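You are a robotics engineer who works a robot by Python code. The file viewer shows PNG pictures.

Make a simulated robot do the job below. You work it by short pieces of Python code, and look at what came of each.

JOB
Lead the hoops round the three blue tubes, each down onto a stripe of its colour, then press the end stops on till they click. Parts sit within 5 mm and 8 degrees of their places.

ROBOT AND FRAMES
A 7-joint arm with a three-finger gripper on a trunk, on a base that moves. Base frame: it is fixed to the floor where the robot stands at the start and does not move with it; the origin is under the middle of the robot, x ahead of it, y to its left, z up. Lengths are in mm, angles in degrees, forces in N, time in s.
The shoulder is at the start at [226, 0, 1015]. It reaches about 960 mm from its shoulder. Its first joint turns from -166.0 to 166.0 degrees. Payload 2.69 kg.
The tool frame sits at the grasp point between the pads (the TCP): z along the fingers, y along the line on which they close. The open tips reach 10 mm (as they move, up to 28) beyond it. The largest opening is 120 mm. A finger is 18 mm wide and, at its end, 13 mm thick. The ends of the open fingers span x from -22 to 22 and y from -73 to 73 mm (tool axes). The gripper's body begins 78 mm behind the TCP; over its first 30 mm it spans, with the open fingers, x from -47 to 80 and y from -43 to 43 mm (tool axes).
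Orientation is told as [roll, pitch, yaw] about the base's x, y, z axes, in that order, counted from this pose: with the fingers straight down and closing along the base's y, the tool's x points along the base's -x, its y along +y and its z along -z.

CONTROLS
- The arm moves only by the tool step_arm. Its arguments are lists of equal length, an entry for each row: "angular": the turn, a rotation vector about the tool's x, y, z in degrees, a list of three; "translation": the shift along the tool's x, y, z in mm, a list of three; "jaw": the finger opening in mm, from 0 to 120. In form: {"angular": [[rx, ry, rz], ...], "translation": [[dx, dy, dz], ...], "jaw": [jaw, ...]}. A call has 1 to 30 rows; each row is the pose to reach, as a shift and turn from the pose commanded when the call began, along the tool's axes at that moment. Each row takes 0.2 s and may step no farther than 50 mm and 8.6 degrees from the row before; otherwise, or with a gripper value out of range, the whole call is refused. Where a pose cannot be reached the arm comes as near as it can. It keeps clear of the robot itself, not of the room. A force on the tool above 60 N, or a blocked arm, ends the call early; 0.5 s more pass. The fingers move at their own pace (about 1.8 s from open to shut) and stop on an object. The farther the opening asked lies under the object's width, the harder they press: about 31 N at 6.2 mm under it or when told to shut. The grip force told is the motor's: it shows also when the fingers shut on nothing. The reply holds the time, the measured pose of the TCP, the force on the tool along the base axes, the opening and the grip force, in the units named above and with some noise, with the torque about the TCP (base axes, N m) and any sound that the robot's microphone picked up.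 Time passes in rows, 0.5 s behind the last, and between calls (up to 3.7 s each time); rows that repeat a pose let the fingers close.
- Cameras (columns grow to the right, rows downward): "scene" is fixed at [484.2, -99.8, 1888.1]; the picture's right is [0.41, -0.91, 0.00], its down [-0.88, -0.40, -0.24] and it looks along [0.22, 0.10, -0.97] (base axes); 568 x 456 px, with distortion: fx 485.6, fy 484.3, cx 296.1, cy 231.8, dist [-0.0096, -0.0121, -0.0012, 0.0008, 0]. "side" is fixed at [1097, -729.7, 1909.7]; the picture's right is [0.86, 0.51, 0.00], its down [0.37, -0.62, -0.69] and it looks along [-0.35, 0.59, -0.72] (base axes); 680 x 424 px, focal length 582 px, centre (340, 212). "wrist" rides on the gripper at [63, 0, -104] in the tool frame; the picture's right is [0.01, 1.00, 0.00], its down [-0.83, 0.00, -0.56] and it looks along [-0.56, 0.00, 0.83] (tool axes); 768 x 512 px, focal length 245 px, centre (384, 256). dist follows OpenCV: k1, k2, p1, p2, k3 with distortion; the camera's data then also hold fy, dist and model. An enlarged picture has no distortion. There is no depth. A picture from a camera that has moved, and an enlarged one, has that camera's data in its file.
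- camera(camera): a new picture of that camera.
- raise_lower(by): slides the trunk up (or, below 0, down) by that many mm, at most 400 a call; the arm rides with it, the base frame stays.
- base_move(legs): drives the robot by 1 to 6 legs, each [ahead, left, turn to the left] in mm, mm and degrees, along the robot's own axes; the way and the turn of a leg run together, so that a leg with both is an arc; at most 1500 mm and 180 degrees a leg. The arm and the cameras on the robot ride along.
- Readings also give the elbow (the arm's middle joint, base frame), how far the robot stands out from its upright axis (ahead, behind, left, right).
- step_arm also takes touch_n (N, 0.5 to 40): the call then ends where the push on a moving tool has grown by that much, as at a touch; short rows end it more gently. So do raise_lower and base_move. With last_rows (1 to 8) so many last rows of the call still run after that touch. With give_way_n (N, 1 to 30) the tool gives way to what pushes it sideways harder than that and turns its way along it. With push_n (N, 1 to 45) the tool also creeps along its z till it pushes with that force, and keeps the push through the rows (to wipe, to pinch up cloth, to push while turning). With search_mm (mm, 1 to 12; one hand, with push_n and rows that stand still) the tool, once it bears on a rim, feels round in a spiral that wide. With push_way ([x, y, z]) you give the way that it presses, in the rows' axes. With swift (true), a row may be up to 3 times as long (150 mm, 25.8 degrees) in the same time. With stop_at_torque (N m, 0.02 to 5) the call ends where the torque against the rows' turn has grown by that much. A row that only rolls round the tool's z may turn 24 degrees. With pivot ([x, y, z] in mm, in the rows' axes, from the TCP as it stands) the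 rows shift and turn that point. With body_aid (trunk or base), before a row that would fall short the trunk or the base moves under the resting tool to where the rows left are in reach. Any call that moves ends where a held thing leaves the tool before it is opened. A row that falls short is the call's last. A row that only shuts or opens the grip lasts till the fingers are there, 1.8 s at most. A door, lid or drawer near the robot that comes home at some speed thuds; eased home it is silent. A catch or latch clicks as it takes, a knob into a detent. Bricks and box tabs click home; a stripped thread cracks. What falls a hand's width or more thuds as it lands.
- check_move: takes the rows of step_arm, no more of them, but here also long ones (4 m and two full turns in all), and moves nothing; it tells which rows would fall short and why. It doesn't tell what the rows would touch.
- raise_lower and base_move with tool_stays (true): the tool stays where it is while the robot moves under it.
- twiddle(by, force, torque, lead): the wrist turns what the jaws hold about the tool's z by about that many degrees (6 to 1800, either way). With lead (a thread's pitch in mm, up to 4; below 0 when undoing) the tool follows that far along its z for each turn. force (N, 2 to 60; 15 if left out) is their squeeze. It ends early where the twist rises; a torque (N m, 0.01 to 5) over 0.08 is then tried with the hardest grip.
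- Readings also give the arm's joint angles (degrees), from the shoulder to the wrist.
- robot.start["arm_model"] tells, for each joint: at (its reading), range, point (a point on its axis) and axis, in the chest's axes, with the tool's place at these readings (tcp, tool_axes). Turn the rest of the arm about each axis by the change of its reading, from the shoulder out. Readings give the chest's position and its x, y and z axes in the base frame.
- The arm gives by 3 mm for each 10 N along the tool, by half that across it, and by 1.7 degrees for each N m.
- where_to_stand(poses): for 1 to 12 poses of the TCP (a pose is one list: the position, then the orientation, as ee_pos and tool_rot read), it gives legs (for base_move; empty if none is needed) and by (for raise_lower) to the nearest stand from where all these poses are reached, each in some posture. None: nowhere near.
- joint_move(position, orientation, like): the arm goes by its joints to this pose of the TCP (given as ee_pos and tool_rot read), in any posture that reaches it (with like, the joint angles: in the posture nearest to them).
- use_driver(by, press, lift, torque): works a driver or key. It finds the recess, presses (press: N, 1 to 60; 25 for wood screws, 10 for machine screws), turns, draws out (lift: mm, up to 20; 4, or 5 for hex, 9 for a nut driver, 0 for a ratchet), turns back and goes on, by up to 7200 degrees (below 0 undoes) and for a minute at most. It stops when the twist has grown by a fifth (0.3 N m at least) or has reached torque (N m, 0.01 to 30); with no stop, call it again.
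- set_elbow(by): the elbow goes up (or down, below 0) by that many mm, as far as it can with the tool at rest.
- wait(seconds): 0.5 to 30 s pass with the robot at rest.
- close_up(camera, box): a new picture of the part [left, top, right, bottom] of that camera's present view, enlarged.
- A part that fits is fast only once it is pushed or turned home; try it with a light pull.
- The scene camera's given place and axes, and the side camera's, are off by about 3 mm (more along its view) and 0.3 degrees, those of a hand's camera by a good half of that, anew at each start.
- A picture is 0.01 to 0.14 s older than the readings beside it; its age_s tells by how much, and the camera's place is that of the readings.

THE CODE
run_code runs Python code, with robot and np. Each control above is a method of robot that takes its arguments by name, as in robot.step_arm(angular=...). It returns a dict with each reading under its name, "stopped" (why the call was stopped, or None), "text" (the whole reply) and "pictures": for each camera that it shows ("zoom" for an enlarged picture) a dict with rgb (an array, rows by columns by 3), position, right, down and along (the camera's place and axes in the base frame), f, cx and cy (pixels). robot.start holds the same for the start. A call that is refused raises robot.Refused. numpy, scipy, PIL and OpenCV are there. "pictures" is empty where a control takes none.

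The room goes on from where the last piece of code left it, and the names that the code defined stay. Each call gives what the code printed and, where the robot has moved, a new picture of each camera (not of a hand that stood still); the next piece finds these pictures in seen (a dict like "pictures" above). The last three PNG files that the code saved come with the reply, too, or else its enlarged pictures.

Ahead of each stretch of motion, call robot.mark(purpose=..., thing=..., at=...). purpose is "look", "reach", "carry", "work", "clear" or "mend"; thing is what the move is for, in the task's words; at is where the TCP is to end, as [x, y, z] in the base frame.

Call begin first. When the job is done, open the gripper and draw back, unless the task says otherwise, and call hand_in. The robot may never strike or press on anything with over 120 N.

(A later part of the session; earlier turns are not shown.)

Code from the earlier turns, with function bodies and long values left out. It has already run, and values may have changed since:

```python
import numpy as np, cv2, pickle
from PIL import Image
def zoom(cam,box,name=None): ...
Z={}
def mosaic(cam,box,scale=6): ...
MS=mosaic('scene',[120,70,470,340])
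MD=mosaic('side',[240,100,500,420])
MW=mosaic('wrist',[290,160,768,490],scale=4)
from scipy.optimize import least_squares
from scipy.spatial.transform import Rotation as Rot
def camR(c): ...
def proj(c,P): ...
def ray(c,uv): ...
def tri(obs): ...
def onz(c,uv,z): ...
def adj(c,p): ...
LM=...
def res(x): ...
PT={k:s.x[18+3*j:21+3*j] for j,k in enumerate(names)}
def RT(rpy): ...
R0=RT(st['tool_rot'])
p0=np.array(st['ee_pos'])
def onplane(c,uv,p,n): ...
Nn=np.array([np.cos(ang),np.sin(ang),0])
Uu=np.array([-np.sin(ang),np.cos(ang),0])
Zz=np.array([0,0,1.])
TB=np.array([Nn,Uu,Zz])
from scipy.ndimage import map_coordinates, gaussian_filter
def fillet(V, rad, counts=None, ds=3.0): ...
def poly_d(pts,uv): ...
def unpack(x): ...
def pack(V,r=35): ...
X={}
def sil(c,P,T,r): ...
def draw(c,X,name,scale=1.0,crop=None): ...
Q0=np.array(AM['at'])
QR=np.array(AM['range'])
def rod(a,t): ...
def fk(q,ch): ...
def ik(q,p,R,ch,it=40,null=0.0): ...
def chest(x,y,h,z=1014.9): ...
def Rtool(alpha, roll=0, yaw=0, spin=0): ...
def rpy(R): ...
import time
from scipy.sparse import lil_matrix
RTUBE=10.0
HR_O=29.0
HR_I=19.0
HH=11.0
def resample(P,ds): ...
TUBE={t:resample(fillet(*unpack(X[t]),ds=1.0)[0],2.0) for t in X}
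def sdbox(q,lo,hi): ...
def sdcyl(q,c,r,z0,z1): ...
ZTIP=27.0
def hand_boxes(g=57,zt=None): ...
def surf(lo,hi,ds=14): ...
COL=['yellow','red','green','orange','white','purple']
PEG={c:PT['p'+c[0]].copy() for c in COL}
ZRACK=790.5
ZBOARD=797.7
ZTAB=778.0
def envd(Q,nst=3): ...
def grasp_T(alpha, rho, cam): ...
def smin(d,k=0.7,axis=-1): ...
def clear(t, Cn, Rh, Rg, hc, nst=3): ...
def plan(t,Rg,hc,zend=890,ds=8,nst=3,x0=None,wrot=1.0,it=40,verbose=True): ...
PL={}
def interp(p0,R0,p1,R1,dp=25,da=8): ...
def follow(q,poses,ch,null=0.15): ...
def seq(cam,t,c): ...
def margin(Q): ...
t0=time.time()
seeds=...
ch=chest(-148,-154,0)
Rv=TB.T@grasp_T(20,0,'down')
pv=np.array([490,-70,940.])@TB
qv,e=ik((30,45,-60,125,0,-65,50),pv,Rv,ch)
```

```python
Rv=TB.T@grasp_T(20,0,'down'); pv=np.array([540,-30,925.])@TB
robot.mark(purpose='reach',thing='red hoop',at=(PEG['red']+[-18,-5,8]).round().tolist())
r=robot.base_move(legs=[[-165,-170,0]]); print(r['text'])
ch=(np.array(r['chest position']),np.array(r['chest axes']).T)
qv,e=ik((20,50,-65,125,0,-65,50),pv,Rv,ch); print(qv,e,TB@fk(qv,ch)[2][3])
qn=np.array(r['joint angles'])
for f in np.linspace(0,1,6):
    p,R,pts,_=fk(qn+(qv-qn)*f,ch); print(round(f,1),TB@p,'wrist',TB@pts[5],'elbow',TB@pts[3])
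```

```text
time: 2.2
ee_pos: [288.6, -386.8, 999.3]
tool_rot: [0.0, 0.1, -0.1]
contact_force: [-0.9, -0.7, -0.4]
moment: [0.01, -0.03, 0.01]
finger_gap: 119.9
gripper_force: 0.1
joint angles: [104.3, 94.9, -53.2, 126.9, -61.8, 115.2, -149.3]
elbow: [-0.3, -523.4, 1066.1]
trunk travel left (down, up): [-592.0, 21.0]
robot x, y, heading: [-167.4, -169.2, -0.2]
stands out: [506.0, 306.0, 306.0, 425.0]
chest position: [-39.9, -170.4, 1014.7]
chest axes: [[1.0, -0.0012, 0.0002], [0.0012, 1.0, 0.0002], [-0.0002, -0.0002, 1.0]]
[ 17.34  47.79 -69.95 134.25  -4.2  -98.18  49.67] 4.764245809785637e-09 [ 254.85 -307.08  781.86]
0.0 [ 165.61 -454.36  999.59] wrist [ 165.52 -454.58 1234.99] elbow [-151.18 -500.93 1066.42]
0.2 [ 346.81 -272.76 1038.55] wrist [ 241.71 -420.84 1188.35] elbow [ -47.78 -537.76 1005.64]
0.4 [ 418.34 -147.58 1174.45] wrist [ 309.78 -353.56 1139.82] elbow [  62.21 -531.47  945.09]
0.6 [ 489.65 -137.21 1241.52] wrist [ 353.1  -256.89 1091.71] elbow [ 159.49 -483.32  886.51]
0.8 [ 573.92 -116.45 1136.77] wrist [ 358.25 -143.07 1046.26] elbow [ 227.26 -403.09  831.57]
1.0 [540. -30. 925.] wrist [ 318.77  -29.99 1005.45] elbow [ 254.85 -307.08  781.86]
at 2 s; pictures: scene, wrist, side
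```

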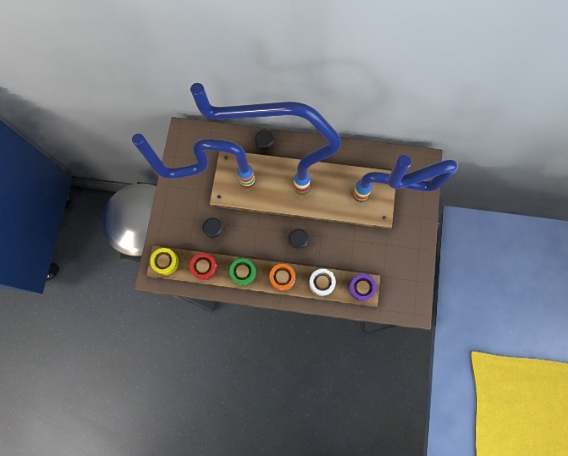

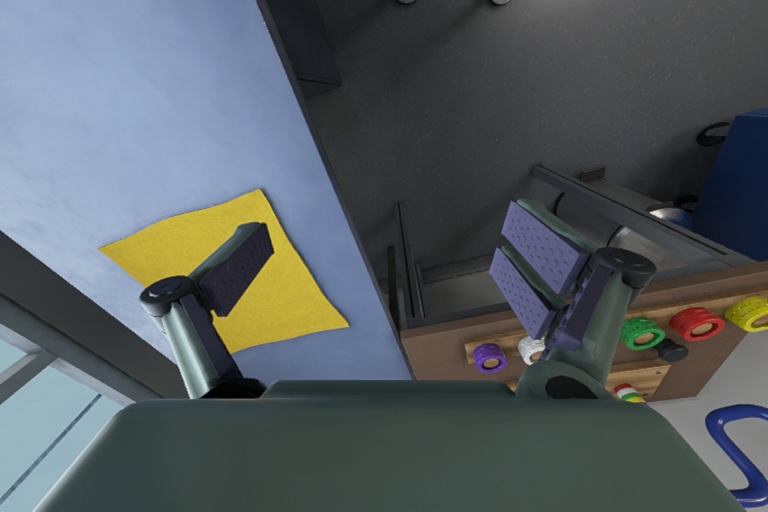

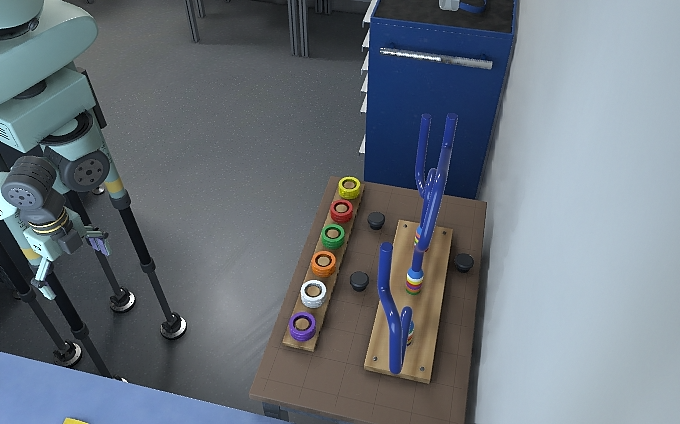

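```python
WV=[]   # wrist views with the tool pose read beside them
def wview(box=(0,0,768,512),scale=4):
    m=mosaic('wrist',list(box),scale=scale); m['st']={k:LAST[k] for k in ('ee_pos','tool_rot','finger_gap')}; WV.append(m); return m
LAST=r
m=wview((380,220,768,512))
try:
    r=robot.joint_move(position=pv.tolist(),orientation=rpy(Rv).tolist(),like=qv.tolist()); print(r['text']); LAST=r
    m=wview(); Image.fromarray(m['rgb']).resize((1536,1024),Image.LANCZOS).save('a.png')
except robot.Refused as e: print('refused',e)
```

```text
refused it found no way there; nothing moved
at 2 s; pictures: scene, wrist, side, 097_zoom.png, 098_zoom.png, 099_zoom.png
```

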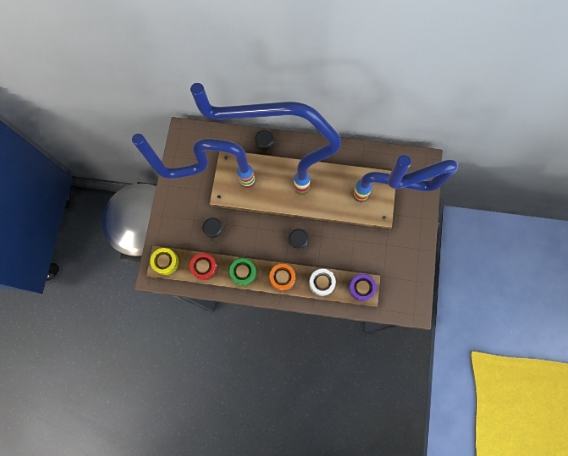

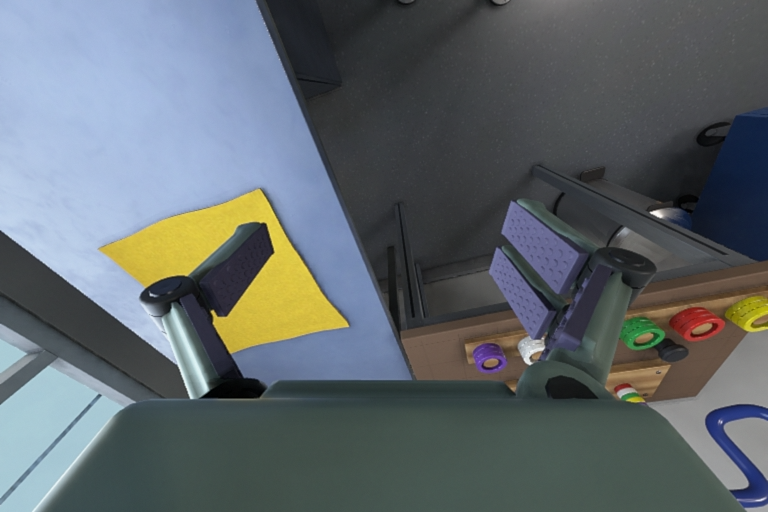

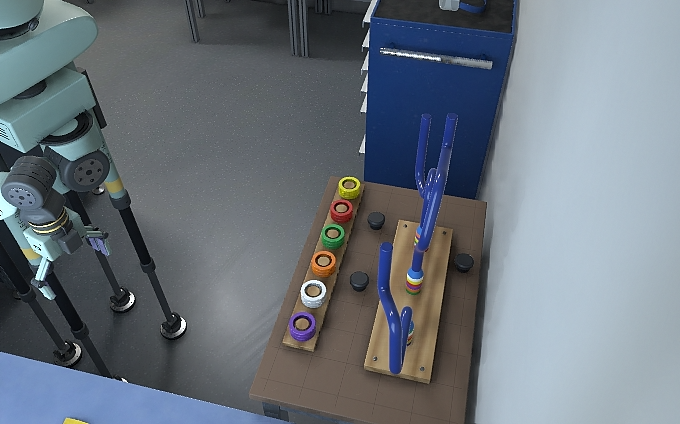

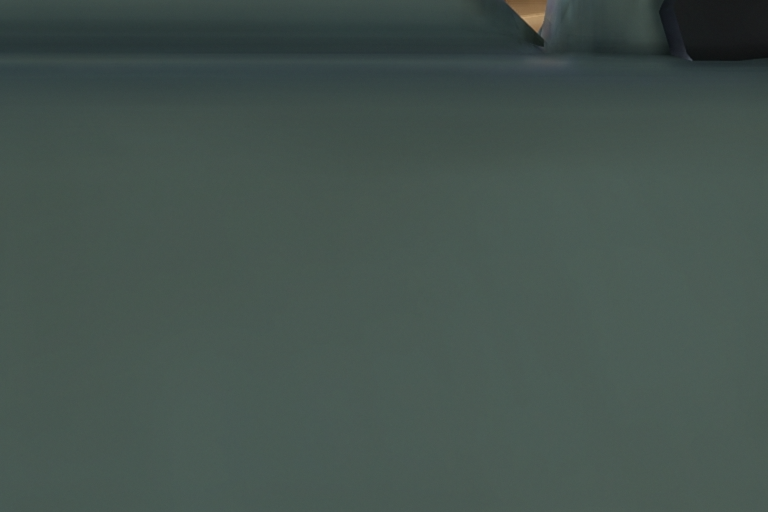

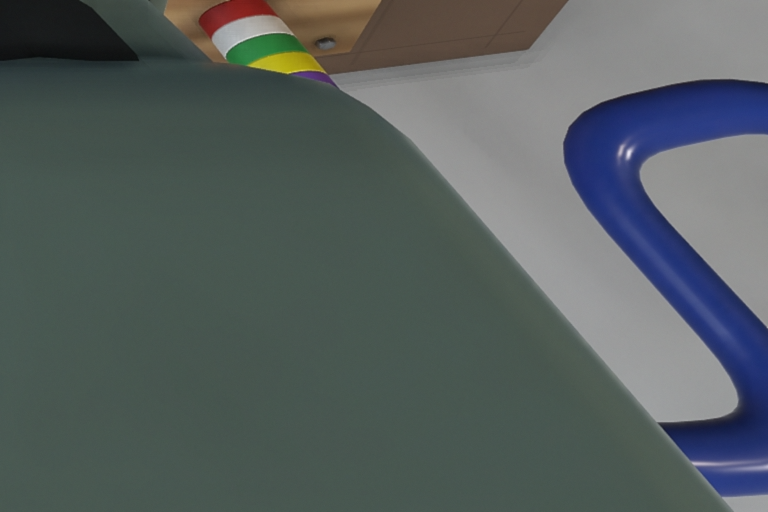

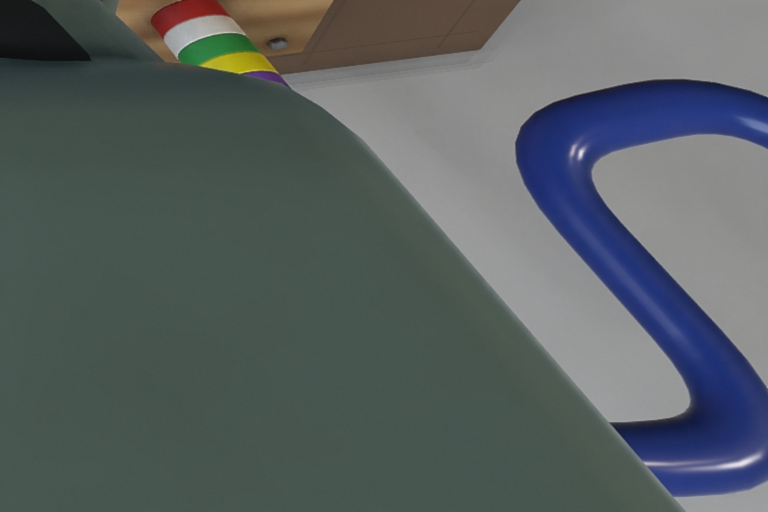

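```python
def quiet(): Image.new('RGB',(8,8)).save('q.png')
qn=np.array(LAST['joint angles'])
def dev(q0,q1):
    P=np.array([fk(q0+(q1-q0)*f,ch)[0] for f in np.linspace(0,1,15)]); d=P[-1]-P[0]; t=np.clip((P-P[0])@d/(d@d),0,1)
    return np.linalg.norm(P-P[0]-t[:,None]*d,axis=1).max(),P[:,2].min()-min(P[0,2],P[-1,2]),np.linalg.norm(np.diff(P,axis=0),axis=1).sum()
out=[]
for n_,u_,z_ in [(560,-60,940),(560,-100,1000),(560,-160,1000),(560,-100,1060),(560,-160,1060),(600,-100,1000)]:
  for al in (20,5,-10):
    for sd in [(20,35,-45,125,0,-60,40),(35,55,-70,120,0,-70,60),(50,70,-90,120,0,-70,80),(50,90,-100,120,0,-70,100)]:
        R=TB.T@grasp_T(al,0,'down'); q,e=ik(sd,np.array([n_,u_,z_])@TB,R,ch)
        if e<0.5: out.append((dev(qn,q),(n_,u_,z_,al),q))
for o in sorted(out,key=lambda o:o[0][0])[:25]: print(np.round(o[0]),o[1],o[2].round())
```

```text
[105. -18. 628.] (560, -160, 1000, -10) [  48.   91. -101.  138.  -20.  -75.  101.]
[105. -10. 641.] (560, -160, 1060, -10) [ 49.  97. -92. 139.  -9. -74.  99.]
[106.  -9. 680.] (560, -100, 1060, -10) [ 38.  96. -92. 137.  -8. -84.  97.]
[111. -14. 673.] (560, -100, 1000, -10) [  37.   91. -101.  136.  -18.  -85.   99.]
[111. -12. 685.] (600, -100, 1000, -10) [  35.   91. -100.  129.  -17.  -80.  100.]
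[127.   0. 708.] (560, -60, 940, -10) [  29.   85. -108.  131.  -26.  -90.  100.]
[127. -16. 645.] (560, -160, 1000, -10) [ 51.  71. -93. 138. -22. -68.  81.]
[133. -10. 673.] (560, -160, 1060, -10) [ 48.  77. -84. 139. -10. -71.  79.]
[136. -13. 691.] (560, -100, 1000, -10) [ 39.  71. -93. 136. -23. -78.  80.]
[138.  -9. 713.] (560, -100, 1060, -10) [ 37.  77. -84. 137. -13. -80.  78.]
[140. -11. 709.] (600, -100, 1000, -10) [ 37.  72. -91. 129. -22. -73.  82.]
[144.  -4. 730.] (560, -100, 1060, 5) [ 39. 102. -82. 136.  18. -81.  93.]
[146.  -5. 691.] (560, -160, 1060, 5) [ 50. 103. -82. 138.  18. -71.  93.]
[147.   0. 714.] (560, -60, 940, -10) [  34.   65. -100.  131.  -34.  -80.   83.]
[148.  -9. 680.] (560, -160, 1000, 5) [ 49.  98. -92. 139.   7. -73.  96.]
[151.  -8. 723.] (560, -100, 1000, 5) [ 38.  96. -91. 137.   8. -82.  95.]
[151.  -7. 734.] (600, -100, 1000, 5) [ 36.  96. -92. 130.   7. -77.  95.]
[157. -14. 678.] (560, -160, 1000, -10) [ 50.  47. -84. 138. -20. -60.  57.]
[161.   0. 717.] (560, -60, 940, -10) [ 37.  42. -92. 131. -39. -66.  63.]
[163. -13. 717.] (560, -100, 1000, -10) [ 38.  49. -84. 136. -26. -68.  59.]
[164.   0. 752.] (560, -60, 940, 5) [  29.   90. -100.  135.   -2.  -88.   97.]
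[170.  -9. 723.] (560, -160, 1060, -10) [ 44.  55. -74. 139. -10. -67.  56.]
[171. -10. 742.] (600, -100, 1000, -10) [ 35.  51. -80. 129. -25. -65.  61.]
[172.  -8. 755.] (560, -100, 1060, -10) [ 33.  57. -74. 137. -16. -75.  58.]
[179.   0. 784.] (560, -100, 1060, 20) [ 39. 108. -75. 131.  43. -77.  87.]
at 2 s; pictures: none, as the robot has not moved
```

```python
Rv=TB.T@grasp_T(5,0,'down'); pv=np.array([560,-100,1000.])@TB
qv,e=ik((40,80,-90,135,0,-80,83),pv,Rv,ch); print(qv,e,dev(qn,qv))
try:
    r=robot.joint_move(position=pv.tolist(),orientation=rpy(Rv).tolist(),like=qv.tolist()); print(r['text']); LAST=r
    m=wview((0,0,768,430),5); Image.fromarray(m['rgb']).resize((1536,860),Image.LANCZOS).save('a.png')
except robot.Refused as e: print('refused',e)
```

```text
[ 37.38  82.56 -86.02 137.45   3.88 -83.73  81.2 ] 1.2719980111359066e-06 (np.float64(176.46914979533506), np.float64(-8.057774884472451), np.float64(752.2318509394694))
refused it found no way there; nothing moved
at 2 s; pictures: scene, wrist, side
```

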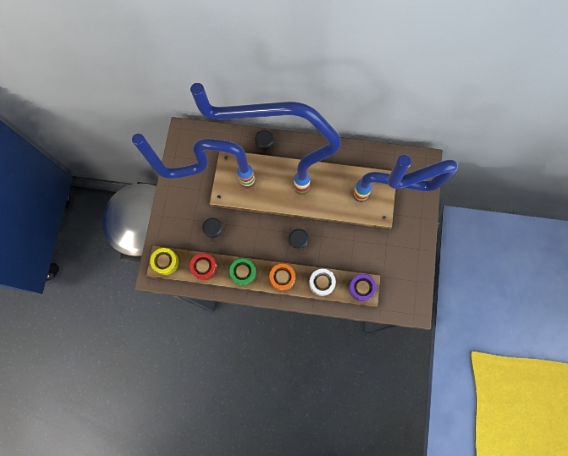

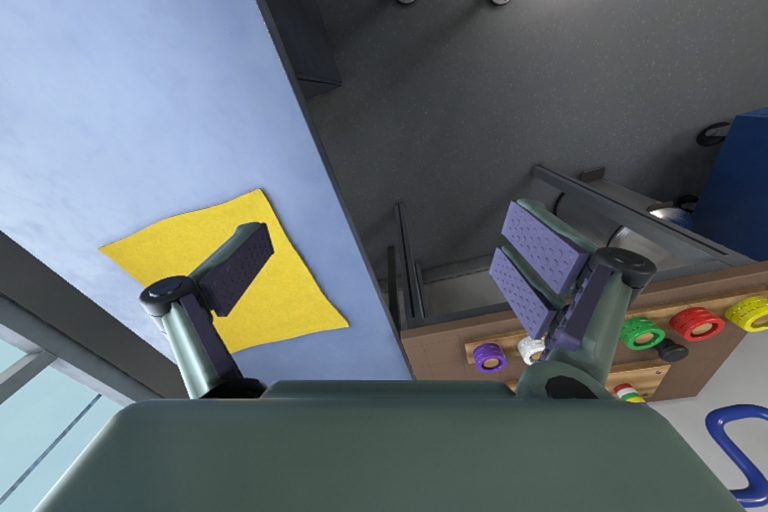

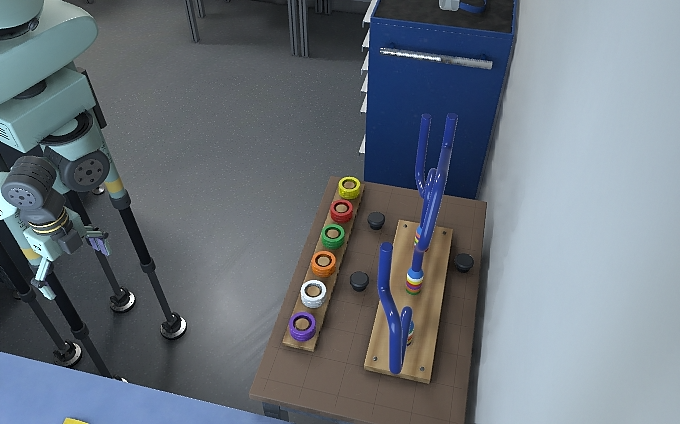

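```python
def meas(r): return np.array(r['ee_pos'],float),RT(r['tool_rot'])
CMD=list(meas(LAST))
def rows(poses,base=None):
    p0,R0=base or CMD
    return dict(angular=[np.degrees(Rot.from_matrix(R0.T@R).as_rotvec()).round(3).tolist() for p,R in poses],translation=[(R0.T@(p-p0)).round(3).tolist() for p,R in poses])
def check(poses,jaw=80):
    return robot.check_move(jaw=[jaw]*len(poses),**rows(poses))['text']
print(check([(pv,Rv)]))
JP=[fk(qn+(qv-qn)*f,ch)[:2] for f in np.linspace(0,1,25)[1:]]
print(check(JP))
print(robot.where_to_stand(poses=[pv.tolist()+rpy(Rv).tolist()])['text'])
quiet()
```

```text
would fall short: row 1 (row 1: joint 4 at its end (1 is at the shoulder); short by 286.0 mm and 47.0 degrees; another posture of the arm reaches the last pose; with body_aid the robot looks for a place from which the rows are in reach)
would fall short: row 16, 17, 18, 19, 20, 21, 22, 23, 24 (row 16: joint 5, 7 at its end (1 is at the shoulder); short by 2.0 mm and 36.0 degrees; another posture of the arm reaches the last pose; with body_aid the robot looks for a place from which the rows are in reach)
legs: []
by: 0.0
at 2 s; pictures: scene, wrist, side, q.png
```

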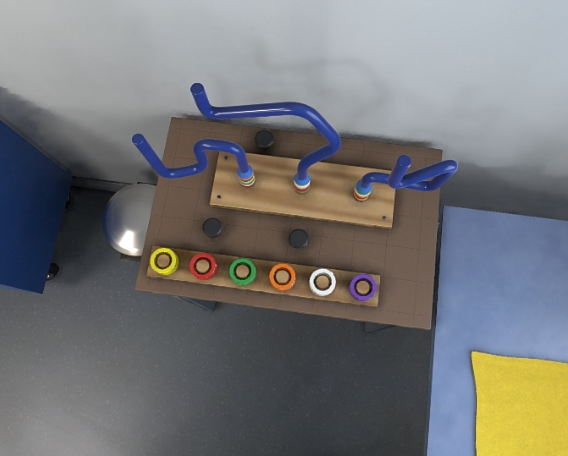

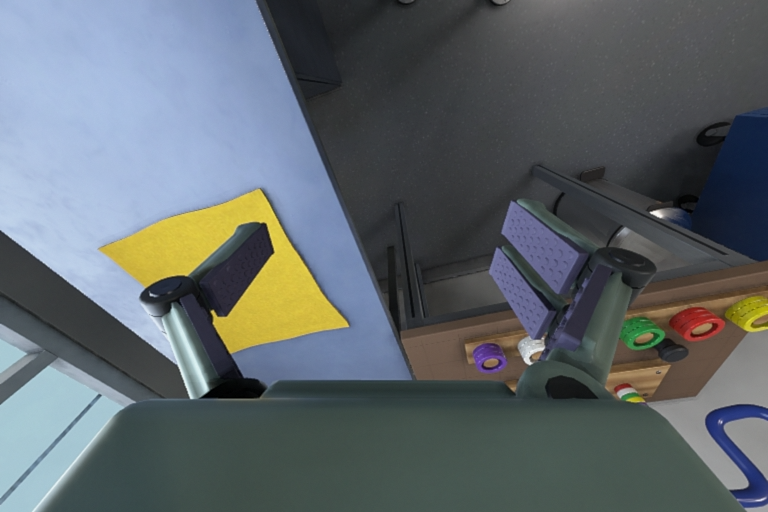

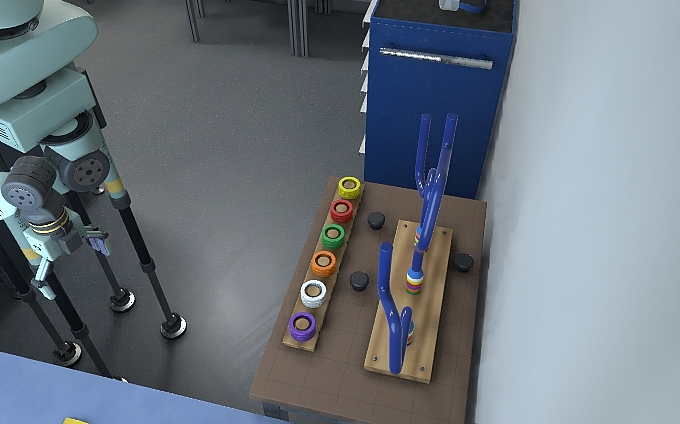

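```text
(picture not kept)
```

```python
done=False
for (n_,u_,z_,al) in [(560,-60,940,5),(560,-60,940,-10),(560,-100,1000,-10),(560,-160,1000,-10)]:
    R=TB.T@grasp_T(al,0,'down'); p=np.array([n_,u_,z_])@TB
    q,e=ik((50,90,-100,120,0,-70,100),p,R,ch)
    try:
        r=robot.joint_move(position=p.tolist(),orientation=rpy(R).tolist(),like=q.tolist()); print((n_,u_,z_,al),r['text']); LAST=r; CMD=[p,R]; done=True; break
    except robot.Refused as e: print('refused',e)
if done:
    m=wview((0,0,768,430),5); Image.fromarray(m['rgb']).resize((1536,860),Image.LANCZOS).save('a.png')
else: quiet()
```

```text
(560, -60, 940, 5) time: 7.4
ee_pos: [553.0, 102.5, 940.7]
tool_rot: [1.1, -85.0, 15.6]
contact_force: [-0.3, -0.2, -1.1]
moment: [0.0, 0.04, 0.03]
finger_gap: 119.9
gripper_force: 0.0
joint angles: [30.2, 84.5, -97.7, 134.6, -4.3, -88.1, 91.5]
elbow: [388.4, -320.8, 978.2]
trunk travel left (down, up): [-592.0, 21.0]
robot x, y, heading: [-167.7, -169.5, -0.2]
stands out: [750.0, 306.0, 347.0, 306.0]
chest position: [-40.1, -170.7, 1015.1]
chest axes: [[1.0, -0.0011, -0.0001], [0.0011, 1.0, 0.0], [0.0001, 0.0, 1.0]]
at 7 s; pictures: scene, wrist, side, a.png
```

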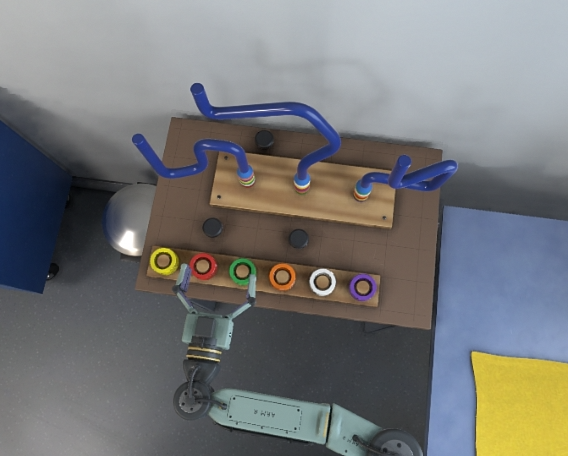

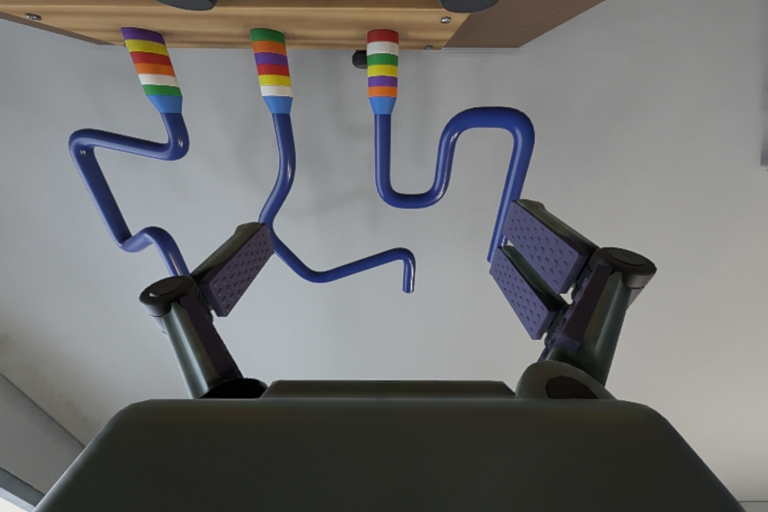

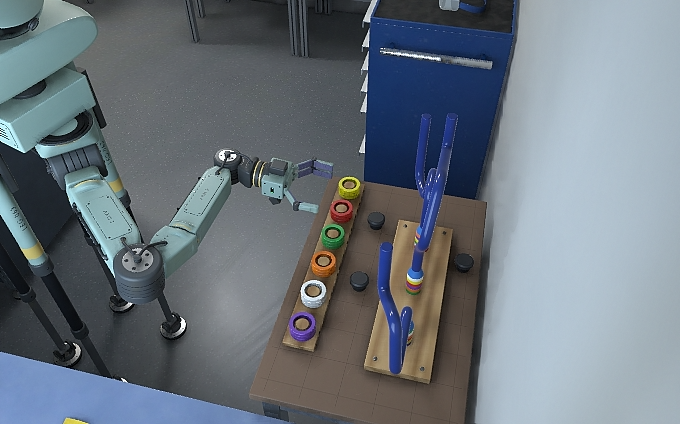

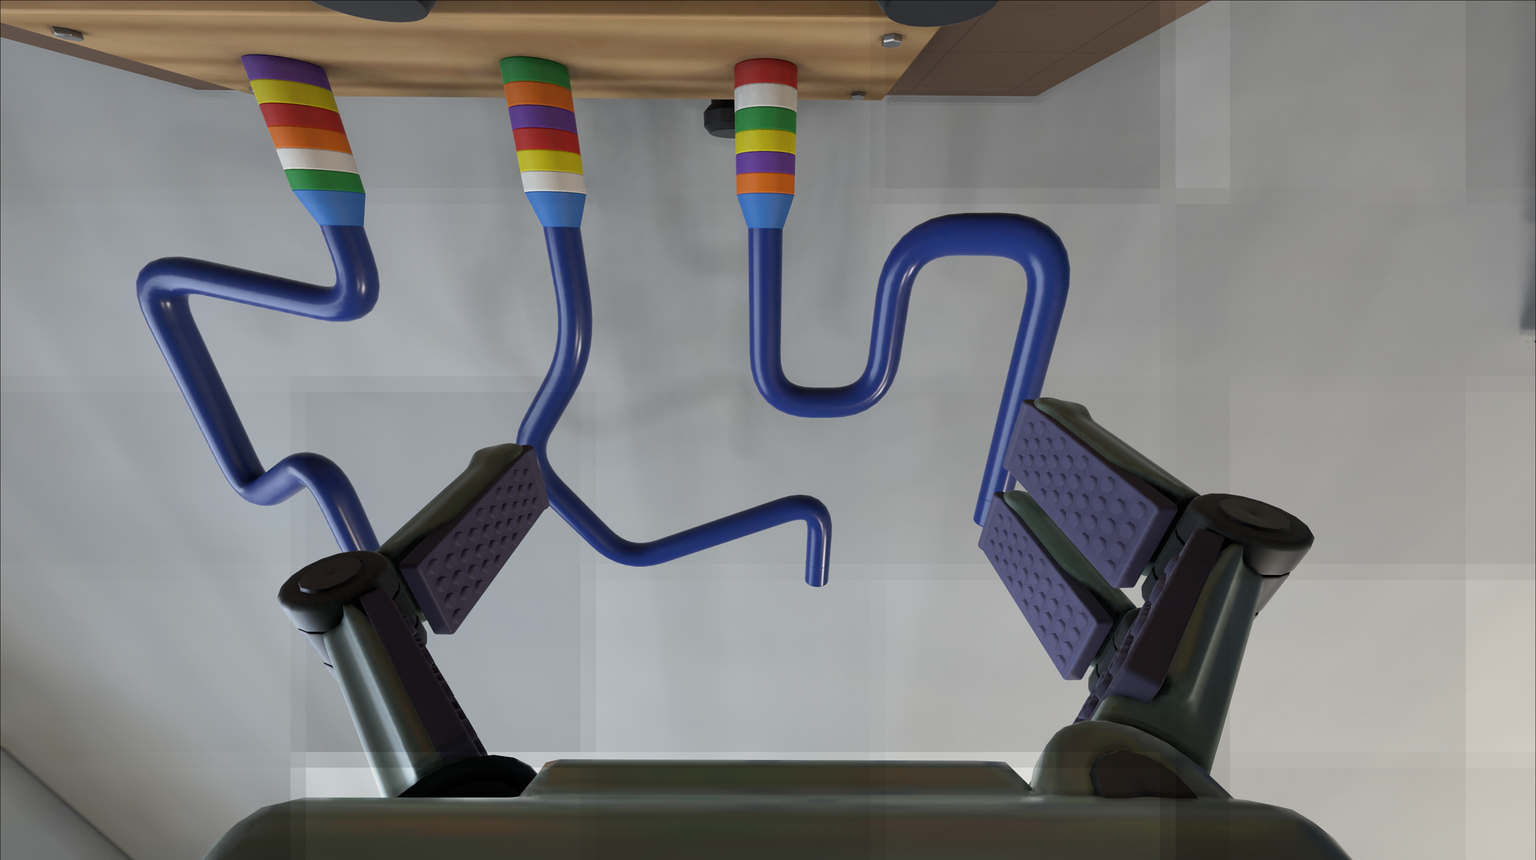

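```python
from scipy.interpolate import BSpline
ps=[robot.camera(camera='wrist') for _ in range(6)]
print(ps[0].keys()); print(np.array([p['pictures']['wrist']['position'] for p in ps])); print(np.array([p['pictures']['wrist']['along'] for p in ps])*1000)
print(CMD[0],WV[-1]['position'],WV[-1]['rgb'].shape)
W3=WV[-1]
for k in ('sFL','sFR','sBL','tM','tL','C'): print(k,proj(W3,PT[k]))
im=W3['rgb']
def crop(c,uv,h=60,s=3):
    x,y=map(int,uv); a=np.zeros((2*h,2*h,3),np.uint8); im=c['rgb']; x0,y0=max(0,x-h),max(0,y-h); b=im[y0:y+h,x0:x+h]
    a[y0-(y-h):y0-(y-h)+b.shape[0],x0-(x-h):x0-(x-h)+b.shape[1]]=b
    a=cv2.resize(a,None,fx=s,fy=s,interpolation=cv2.INTER_CUBIC); cv2.drawMarker(a,(int((uv[0]-(x-h)+.5)*s),int((uv[1]-(y-h)+.5)*s)),(255,0,0),cv2.MARKER_CROSS,12,1); return a
Image.fromarray(np.hstack([crop(W3,proj(W3,PT[k]),50) for k in ('sFL','sFR','sBL','tM','tL')])).save('a.png')
Z['d5']=zoom('side',[205,135,345,225],'b.png'); Z['s5']=zoom('scene',[150,255,280,425],'c.png')
```

```text
dict_keys(['stopped', 'text', 'taken', 'pictures'])
[[447.6  71.  885.3]
 [447.6  71.  885.3]
 [447.6  71.  885.3]
 [447.6  71.  885.3]
 [447.6  71.  885.3]
 [447.6  71.  885.3]]
[[839.9 252.7 480.4]
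 [839.9 252.7 480.4]
 [839.9 252.7 480.4]
 [839.9 252.7 480.4]
 [839.9 252.7 480.4]
 [839.9 252.7 480.4]]
[553.68 103.16 940.  ] [447.6  71.  885.3] (2150, 3840, 3)
sFL [2219.4   101.72]
sFR [183.01  95.31]
sBL [2138.45  239.49]
tM [2041.06 1445.47]
tL [2468.05 1296.97]
C [1830.74  338.4 ]
at 7 s; pictures: a.png, b.png, c.png
```

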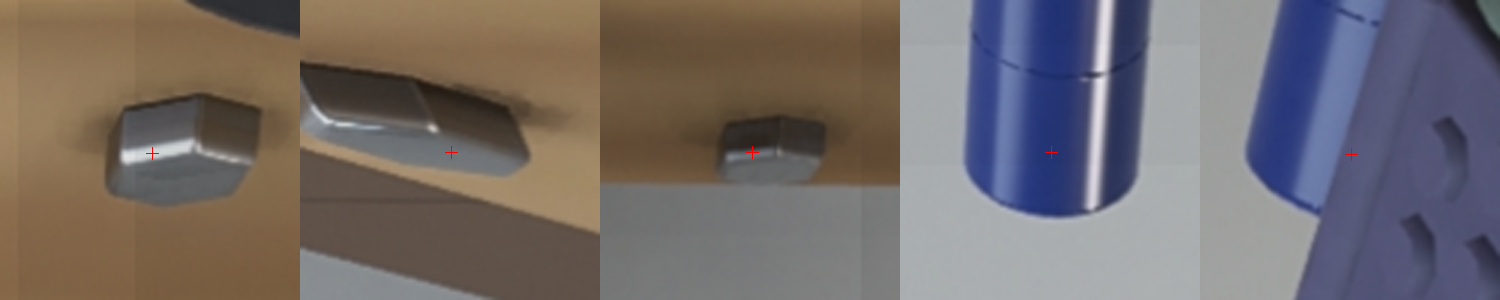

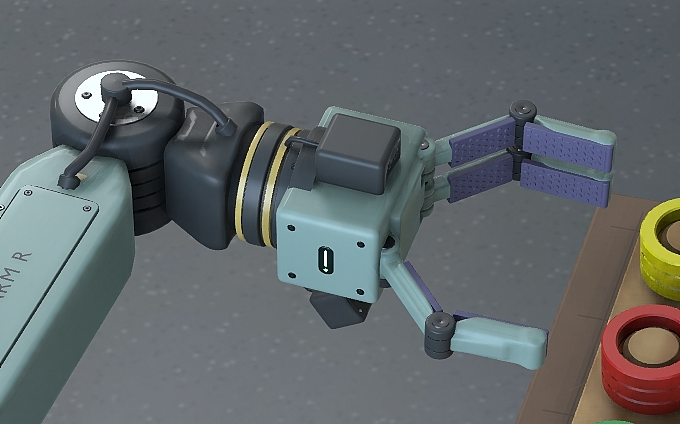

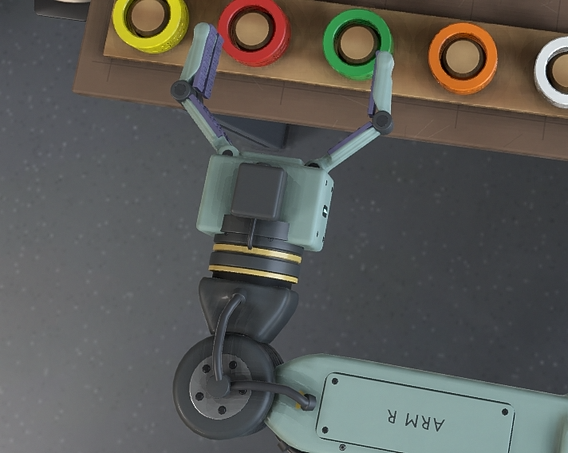

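```python
VIEWS={'S':MS,'D':MD,'W':MW,'W2':WV[0],'W3':WV[1]}
MW['st']={k:robot.start[k] for k in ('ee_pos','tool_rot','finger_gap')}
LM['sFL']['W3']=(2229.4,109.7); LM['sFR']['W3']=(171,93.6); LM['sBL']['W3']=(2145,245.5)
def adjw(c,mount,p):
    R=camR(c); o=dict(c); Rn=Rot.from_rotvec(np.radians(mount[3:6])).as_matrix()@R
    o['position']=c['position']+mount[:3]@R; o['right'],o['down'],o['along']=Rn
    return adj(o,p)
class BA: pass
ba=BA(); ba.cam={k:np.zeros(6) for k in VIEWS}; ba.mount=np.zeros(6); ba.r=10.0; ba.pt={k:PT[k].copy() for k in PT}
def cams(cam=None,mount=None):
    cam=cam or ba.cam; mount=ba.mount if mount is None else mount
    return {k:(adj(v,cam[k]) if k in 'SD' else adjw(v,mount,cam[k])) for k,v in VIEWS.items()}
def mkspline(P,dk=11):
    P=resample(P,1.0); n=int(len(P)/dk); kn=np.r_[[0]*3,np.linspace(0,1,n+1),[1]*3]
    B=BSpline.design_matrix(np.linspace(0,1,len(P)),kn,3).toarray(); return kn,np.linalg.lstsq(B,P,rcond=None)[0]
ba.sp={t:mkspline(TUBE[t]) for t in TUBE}
def curve(t,n=300):
    kn,c=ba.sp[t]; s=np.linspace(0,1,n); b=BSpline(kn,c,3); T=b(s,1); return s,b(s),T/np.linalg.norm(T,axis=1,keepdims=True)
IMF={}
def imf(k):
    if k not in IMF: IMF[k]=cv2.GaussianBlur(VIEWS[k]['rgb'].astype(np.float32),(0,0),1.0)
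    return IMF[k]
def isblue(c): return (c[...,2]>1.45*c[...,1])&(c[...,2]>1.75*c[...,0])&(c[...,2]>45)
def find_edges(k,c,wmm):
    im=imf(k); H,W=im.shape[:2]; cur={t:curve(t) for t in ba.sp}; allP=np.vstack([cur[t][1] for t in cur]); out=[]
    off=0
    for t in cur:
        s,P,T=cur[t]; S,sn=sil(c,P,T,ba.r); dist=np.linalg.norm(P-c['position'],axis=1); dep=(P-c['position'])@c['along']
        for side,Q in enumerate(S):
            for i in range(4,len(s)):
                if P[i,2]<886 and i>len(s)*0.8 or sn[i]<0.35 or dep[i]<30: continue
                uv=proj(c,Q[i]); 
                if not(8<uv[0]<W-8 and 8<uv[1]<H-8): continue
                d=Q[i]-c['position']; d/=np.linalg.norm(d); dd=np.linalg.norm(np.cross(allP-c['position'],d),axis=1)
                near=np.zeros(len(allP),bool); near[max(off,off+i-9):min(off+len(s),off+i+10)]=True
                if dd[~near].min()<ba.r+min(wmm,2.5) and (np.abs(np.where(dd<ba.r+min(wmm,2.5))[0]-off-i).max()>25) or dd.min()<ba.r-0.3: continue
                tg=proj(c,Q[i]+T[i])-uv; nr=np.array([-tg[1],tg[0]])/np.linalg.norm(tg); o=uv-proj(c,P[i]); pxmm=abs(o@nr)/ba.r
                if o@nr<0: nr=-nr
                w=wmm*pxmm+3; a=np.arange(-w-4*pxmm,w+4,0.5); xy=uv+a[:,None]*nr
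                if xy.min()<1 or xy[:,0].max()>W-2 or xy[:,1].max()>H-2: continue
                pr=cv2.remap(im,xy[:,0].astype(np.float32)[None],xy[:,1].astype(np.float32)[None],cv2.INTER_LINEAR)[0]
                g=np.linalg.norm(np.gradient(pr,axis=0),axis=1); g[np.abs(a)>w]=0; j=g.argmax()
                if g[j]<2.0 or j<3 or j>len(a)-8 or abs(a[j])>w-1: continue
                ins=pr[max(0,j-int(8*pxmm)):j-2]; ou=pr[j+6]
                if len(ins)<2 or isblue(ins).mean()<0.4: continue
                if k!='D' and (ou[2]>1.22*ou[1]): continue
                dj=0.5*(g[j-1]-g[j+1])/(g[j-1]-2*g[j]+g[j+1]-1e-9)
                out.append((t,s[i],uv+(a[j]+0.5*dj)*nr,dist[i]))
        off+=len(s)
    return out
def solve(E,iters=2):
    vk=list(VIEWS); tk=list(ba.sp); pk=list(LM)
    for _ in range(iters):
        nc=6*len(vk)+6; oT={}; o=nc+1
        for t in tk: oT[t]=o; o+=ba.sp[t][1].size
        oP={k:o+3*i for i,k in enumerate(pk)}; NP=o+3*len(pk)
        xc=np.r_[np.concatenate([ba.cam[k] for k in vk]),ba.mount]
        CC=lambda x:cams({k:x[6*i:6*i+6] for i,k in enumerate(vk)},x[-6:])
        G=[]
        for k in vk:
            for t in tk:
                e=[x for x in E.get(k,[]) if x[0]==t]
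                if not e: continue
                s=np.array([x[1] for x in e]); kn,c=ba.sp[t]; b=BSpline(kn,c,3); T=b(s,1); T/=np.linalg.norm(T,axis=1,keepdims=True)
                G.append((k,t,np.array([x[2] for x in e]),b(s),T,BSpline.design_matrix(s,kn,3).toarray(),np.array([x[3] for x in e])))
        def eres(cs,full=False):
            R=[];Wv=[]
            for k,t,uv,P,T,B,dist in G:
                w=np.cross(ray(cs[k],uv),T); w/=np.linalg.norm(w,axis=1,keepdims=True); d=((P-cs[k]['position'])*w).sum(1); w*=np.sign(d)[:,None]
                R.append(np.abs(d)-ba.r); Wv.append(w)
            return (np.concatenate(R),Wv) if full else np.concatenate(R)
        def lres(cs,pt): return np.concatenate([(proj(cs[c],pt[k])-uv)/(1.2 if c in('S','D','W') else 2.5) for k in pk for c,uv in LM[k].items()])
        cs=CC(xc); r1,Wv=eres(cs,True); r2=lres(cs,ba.pt)
        J1=np.zeros((len(r1),NP)); J2=np.zeros((len(r2),NP))
        for i in range(nc):
            x=xc.copy(); x[i]+=1e-3; c2=CC(x); J1[:,i]=(eres(c2)-r1)/1e-3; J2[:,i]=(lres(c2,ba.pt)-r2)/1e-3
        J1[:,nc]=-1; o=0; sg=[]
        for g,w in zip(G,Wv):
            n=len(w); J1[o:o+n,oT[g[1]]:oT[g[1]]+g[5].shape[1]*3]=(g[5][:,:,None]*w[:,None,:]).reshape(n,-1); o+=n; sg.append(0.25+g[6]/2500)
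        for k in pk:
            for j in range(3):
                pt=dict(ba.pt); pt[k]=pt[k]+np.eye(3)[j]*1e-2; J2[:,oP[k]+j]=(lres(cs,pt)-r2)/1e-2
        sg=np.concatenate(sg); wt=1/sg/np.sqrt(1+(r1/(1.5*sg))**2)
        rows_=[J1*wt[:,None],J2]; rhs=[r1*wt,r2]
        sp_=np.concatenate([[3,3,3,.3,.3,.3] if k in 'SD' else [.6,.6,.6,.08,.08,.08] for k in vk]+[[1.7,1.7,1.7,.2,.2,.2]])
        Jp=np.zeros((nc,NP)); Jp[:,:nc]=np.diag(1/sp_); rows_.append(Jp); rhs.append(xc/sp_)
        for ks in (['py','pr','pg','po','pw','pp'],['A','B','C'],['sFL','sBL','sFR'],['TFR','TBL','TFL']):
            Jz=np.zeros((len(ks),NP)); M=(np.eye(len(ks))-1/len(ks))/0.3
            for j,k in enumerate(ks): Jz[:,oP[k]+2]=M[:,j]
            rows_.append(Jz); rhs.append(M@np.array([ba.pt[k][2] for k in ks]))
        for t in tk:
            kn,c=ba.sp[t]; m=len(c); ss=np.linspace(0,1,m); Bm=BSpline.design_matrix(ss,kn,3).toarray(); T=BSpline(kn,c,3)(ss,1); T/=np.linalg.norm(T,axis=1,keepdims=True)
            def add(M,r): Jx=np.zeros((len(M),NP)); Jx[:,oT[t]:oT[t]+3*m]=M; rows_.append(Jx); rhs.append(r)
            D3=np.kron(np.diff(Bm,3,axis=0),np.eye(3))/1.2; add(D3,D3@c.ravel())
            add((Bm[:,:,None]*T[:,None,:]).reshape(m,-1)[1:]/0.5,np.zeros(m-1)); add(np.eye(3*m)/20,np.zeros(3*m))
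            for idx in (list(range(0,4)),list(range(m-9,m))):
                Mx=np.kron(np.diff(Bm[idx],axis=0),np.eye(3)[:2])/0.1; add(Mx,Mx@c.ravel())
            Jx=np.zeros((3,NP)); Jx[:,oT[t]:oT[t]+3]=np.eye(3)/0.3; Jx[:,oP['t'+t]:oP['t'+t]+3]=-np.eye(3)/0.3; rows_.append(Jx); rhs.append((c[0]-ba.pt['t'+t])/0.3)
        J=np.vstack(rows_); rr=np.concatenate(rhs); dx=-np.linalg.solve(J.T@J+1e-6*np.eye(NP),J.T@rr)
        xc=xc+dx[:nc]; ba.cam={k:xc[6*i:6*i+6] for i,k in enumerate(vk)}; ba.mount=xc[-6:]; ba.r+=dx[nc]
        for t in tk: kn,c=ba.sp[t]; ba.sp[t]=(kn,c+dx[oT[t]:oT[t]+c.size].reshape(-1,3))
        for k in pk: ba.pt[k]=ba.pt[k]+dx[oP[k]:oP[k]+3]
    o=0; rep={}
    for g in G: rep.setdefault(g[0],[]).append(r1[o:o+len(g[3])]); o+=len(g[3])
    print('r %.2f'%ba.r,{k:(len(np.concatenate(v)),round(float(np.median(np.abs(np.concatenate(v)))),2),round(float(np.percentile(np.abs(np.concatenate(v)),95)),2)) for k,v in rep.items()},'lm',np.sqrt((r2**2).mean()).round(2))
ba.cam['S']=np.array([-0.88,0.83,-0.85,0.23,-0.06,-0.05]); ba.cam['D']=np.array([-0.47,-2.48,-0.37,-0.09,-0.04,0.01])
t0=time.time()
for w in (8,8,6,5,3,2,1.5):
    cs=cams(); E={k:find_edges(k,cs[k],w) for k in VIEWS}; solve(E)
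    ba.sp={t:mkspline(curve(t,700)[1]) for t in ba.sp}
print(time.time()-t0,ba.cam,ba.mount)
def draw2(k,name,scale,crop_=None):
    c=cams()[k]; im=c['rgb'].copy()
    for t in ba.sp:
        s,P,T=curve(t); S,sn=sil(c,P,T,ba.r)
        for Q in S:
            for uv in proj(c,Q)[((Q-c['position'])@c['along'])>20]:
                if abs(uv).max()<1e4: cv2.circle(im,(int(round(uv[0]*4)),int(round(uv[1]*4))),7,(255,255,0),-1,cv2.LINE_AA,2)
    if crop_: im=im[crop_[1]:crop_[3],crop_[0]:crop_[2]]
    Image.fromarray(cv2.resize(im,None,fx=scale,fy=scale,interpolation=cv2.INTER_AREA)).save(name)
draw2('S','a.png',0.6,(0,0,2100,850));draw2('D','b.png',0.5,(700,0,1400,1750));draw2('W3','c.png',0.55,(250,100,2800,1550))
```

```text
r 11.09 {'S': (1016, 0.12, 0.63), 'D': (747, 0.16, 0.53), 'W': (234, 0.13, 1.16), 'W2': (169, 0.14, 0.52), 'W3': (1116, 0.09, 0.59)} lm 0.55
r 11.06 {'S': (1089, 0.1, 0.36), 'D': (735, 0.18, 0.45), 'W': (248, 0.06, 0.72), 'W2': (181, 0.09, 0.17), 'W3': (1121, 0.05, 0.17)} lm 0.58
r 11.06 {'S': (1105, 0.1, 0.36), 'D': (734, 0.18, 0.44), 'W': (245, 0.05, 0.19), 'W2': (182, 0.07, 0.17), 'W3': (1115, 0.05, 0.15)} lm 0.58
r 11.05 {'S': (1127, 0.1, 0.36), 'D': (739, 0.17, 0.44), 'W': (248, 0.05, 0.19), 'W2': (182, 0.08, 0.16), 'W3': (1125, 0.05, 0.15)} lm 0.58
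r 11.05 {'S': (1137, 0.1, 0.34), 'D': (751, 0.17, 0.44), 'W': (254, 0.05, 0.19), 'W2': (187, 0.08, 0.18), 'W3': (1145, 0.05, 0.14)} lm 0.59
r 11.05 {'S': (1147, 0.1, 0.34), 'D': (761, 0.17, 0.45), 'W': (253, 0.05, 0.19), 'W2': (200, 0.08, 0.18), 'W3': (1154, 0.05, 0.15)} lm 0.59
r 11.05 {'S': (1147, 0.1, 0.33), 'D': (771, 0.16, 0.44), 'W': (255, 0.05, 0.18), 'W2': (200, 0.07, 0.17), 'W3': (1149, 0.05, 0.15)} lm 0.59
29.36935019493103 {'S': array([-0.43, -4.05, -0.65,  0.27,  0.02,  0.02]), 'D': array([-3.05, -4.46, -2.54, -0.03, -0.05,  0.07]), 'W': array([-0.6 ,  0.47,  0.67,  0.01,  0.02,  0.09]), 'W2': array([ 0.04, -0.06,  0.03,  0.02, -0.  , -0.03]), 'W3': array([ 0.93, -0.71,  0.52,  0.03, -0.03, -0.02])} [-4.35  0.42 -0.34  0.14 -0.2   0.15]
at 7 s; pictures: a.png, b.png, c.png
```

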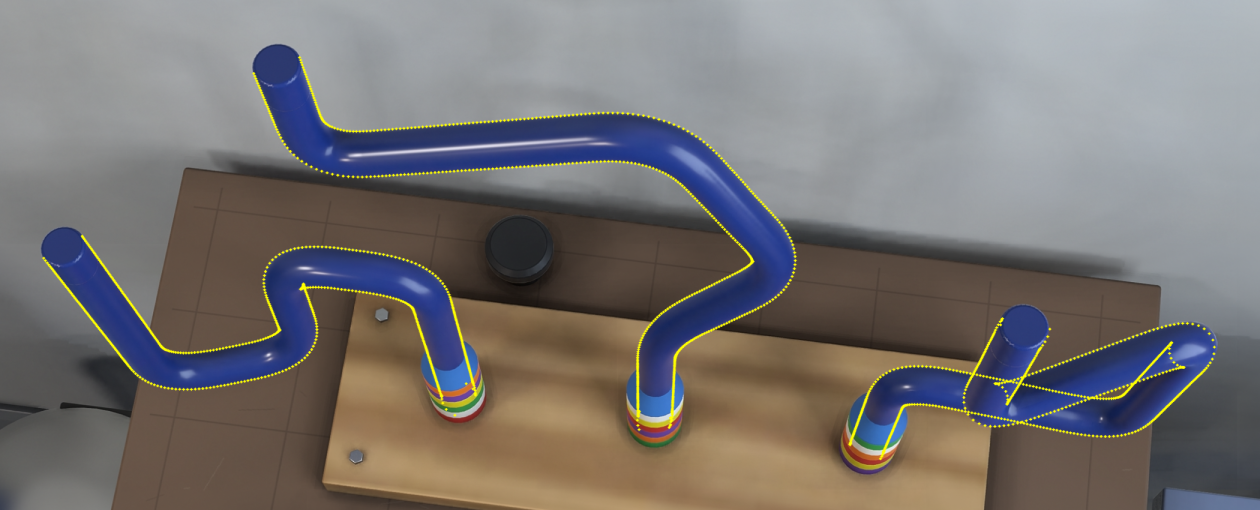

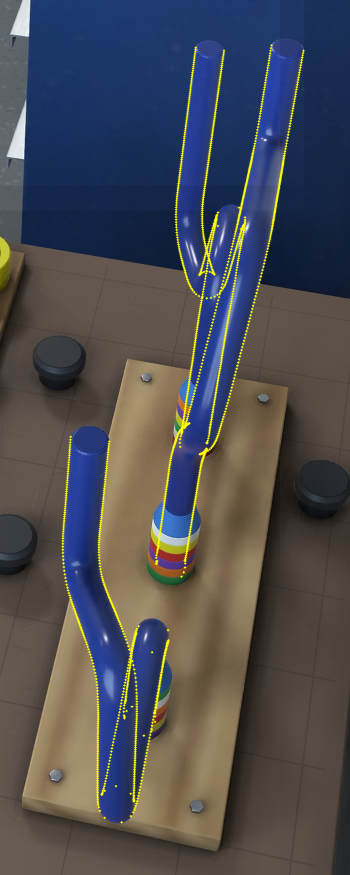

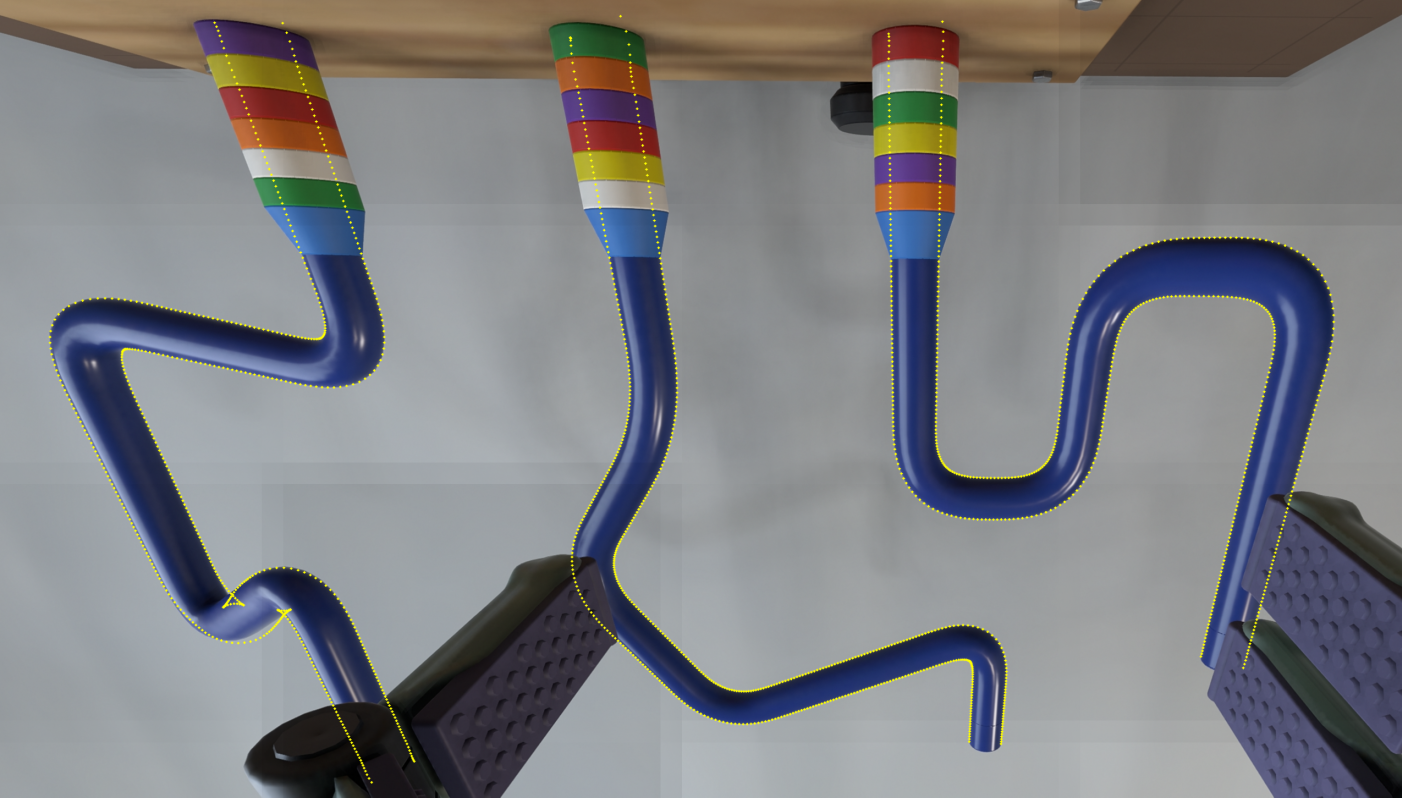

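```python
im=W3['rgb']
Image.fromarray(np.hstack([im[1050:1650,950:1450],im[950:1750,2400:3000][:600]])).save('a.png')
Image.fromarray(np.hstack([im[1830:2100,500:1500],im[1830:2100,2350:3350]])).save('b.png')
print(W3['f'],W3['cx'],W3['cy'])
p3,R3=meas(W3['st']); print((W3['position']-p3)@R3, camR(W3)@R3*1000); print((MW['position']-p0)@R0, camR(MW)@R0*1000)
```

```text
1226.0 1920.0 1280.0
[  64.78    0.02 -104.76] [[   3.77  999.99    0.63]
 [-831.89    3.49 -554.94]
 [-554.93    1.57  831.89]]
[  64.08   -2.31 -103.49] [[   5.32  999.99    0.49]
 [-829.6     4.68 -558.34]
 [-558.33    2.57  829.61]]
at 7 s; pictures: a.png, b.png
```

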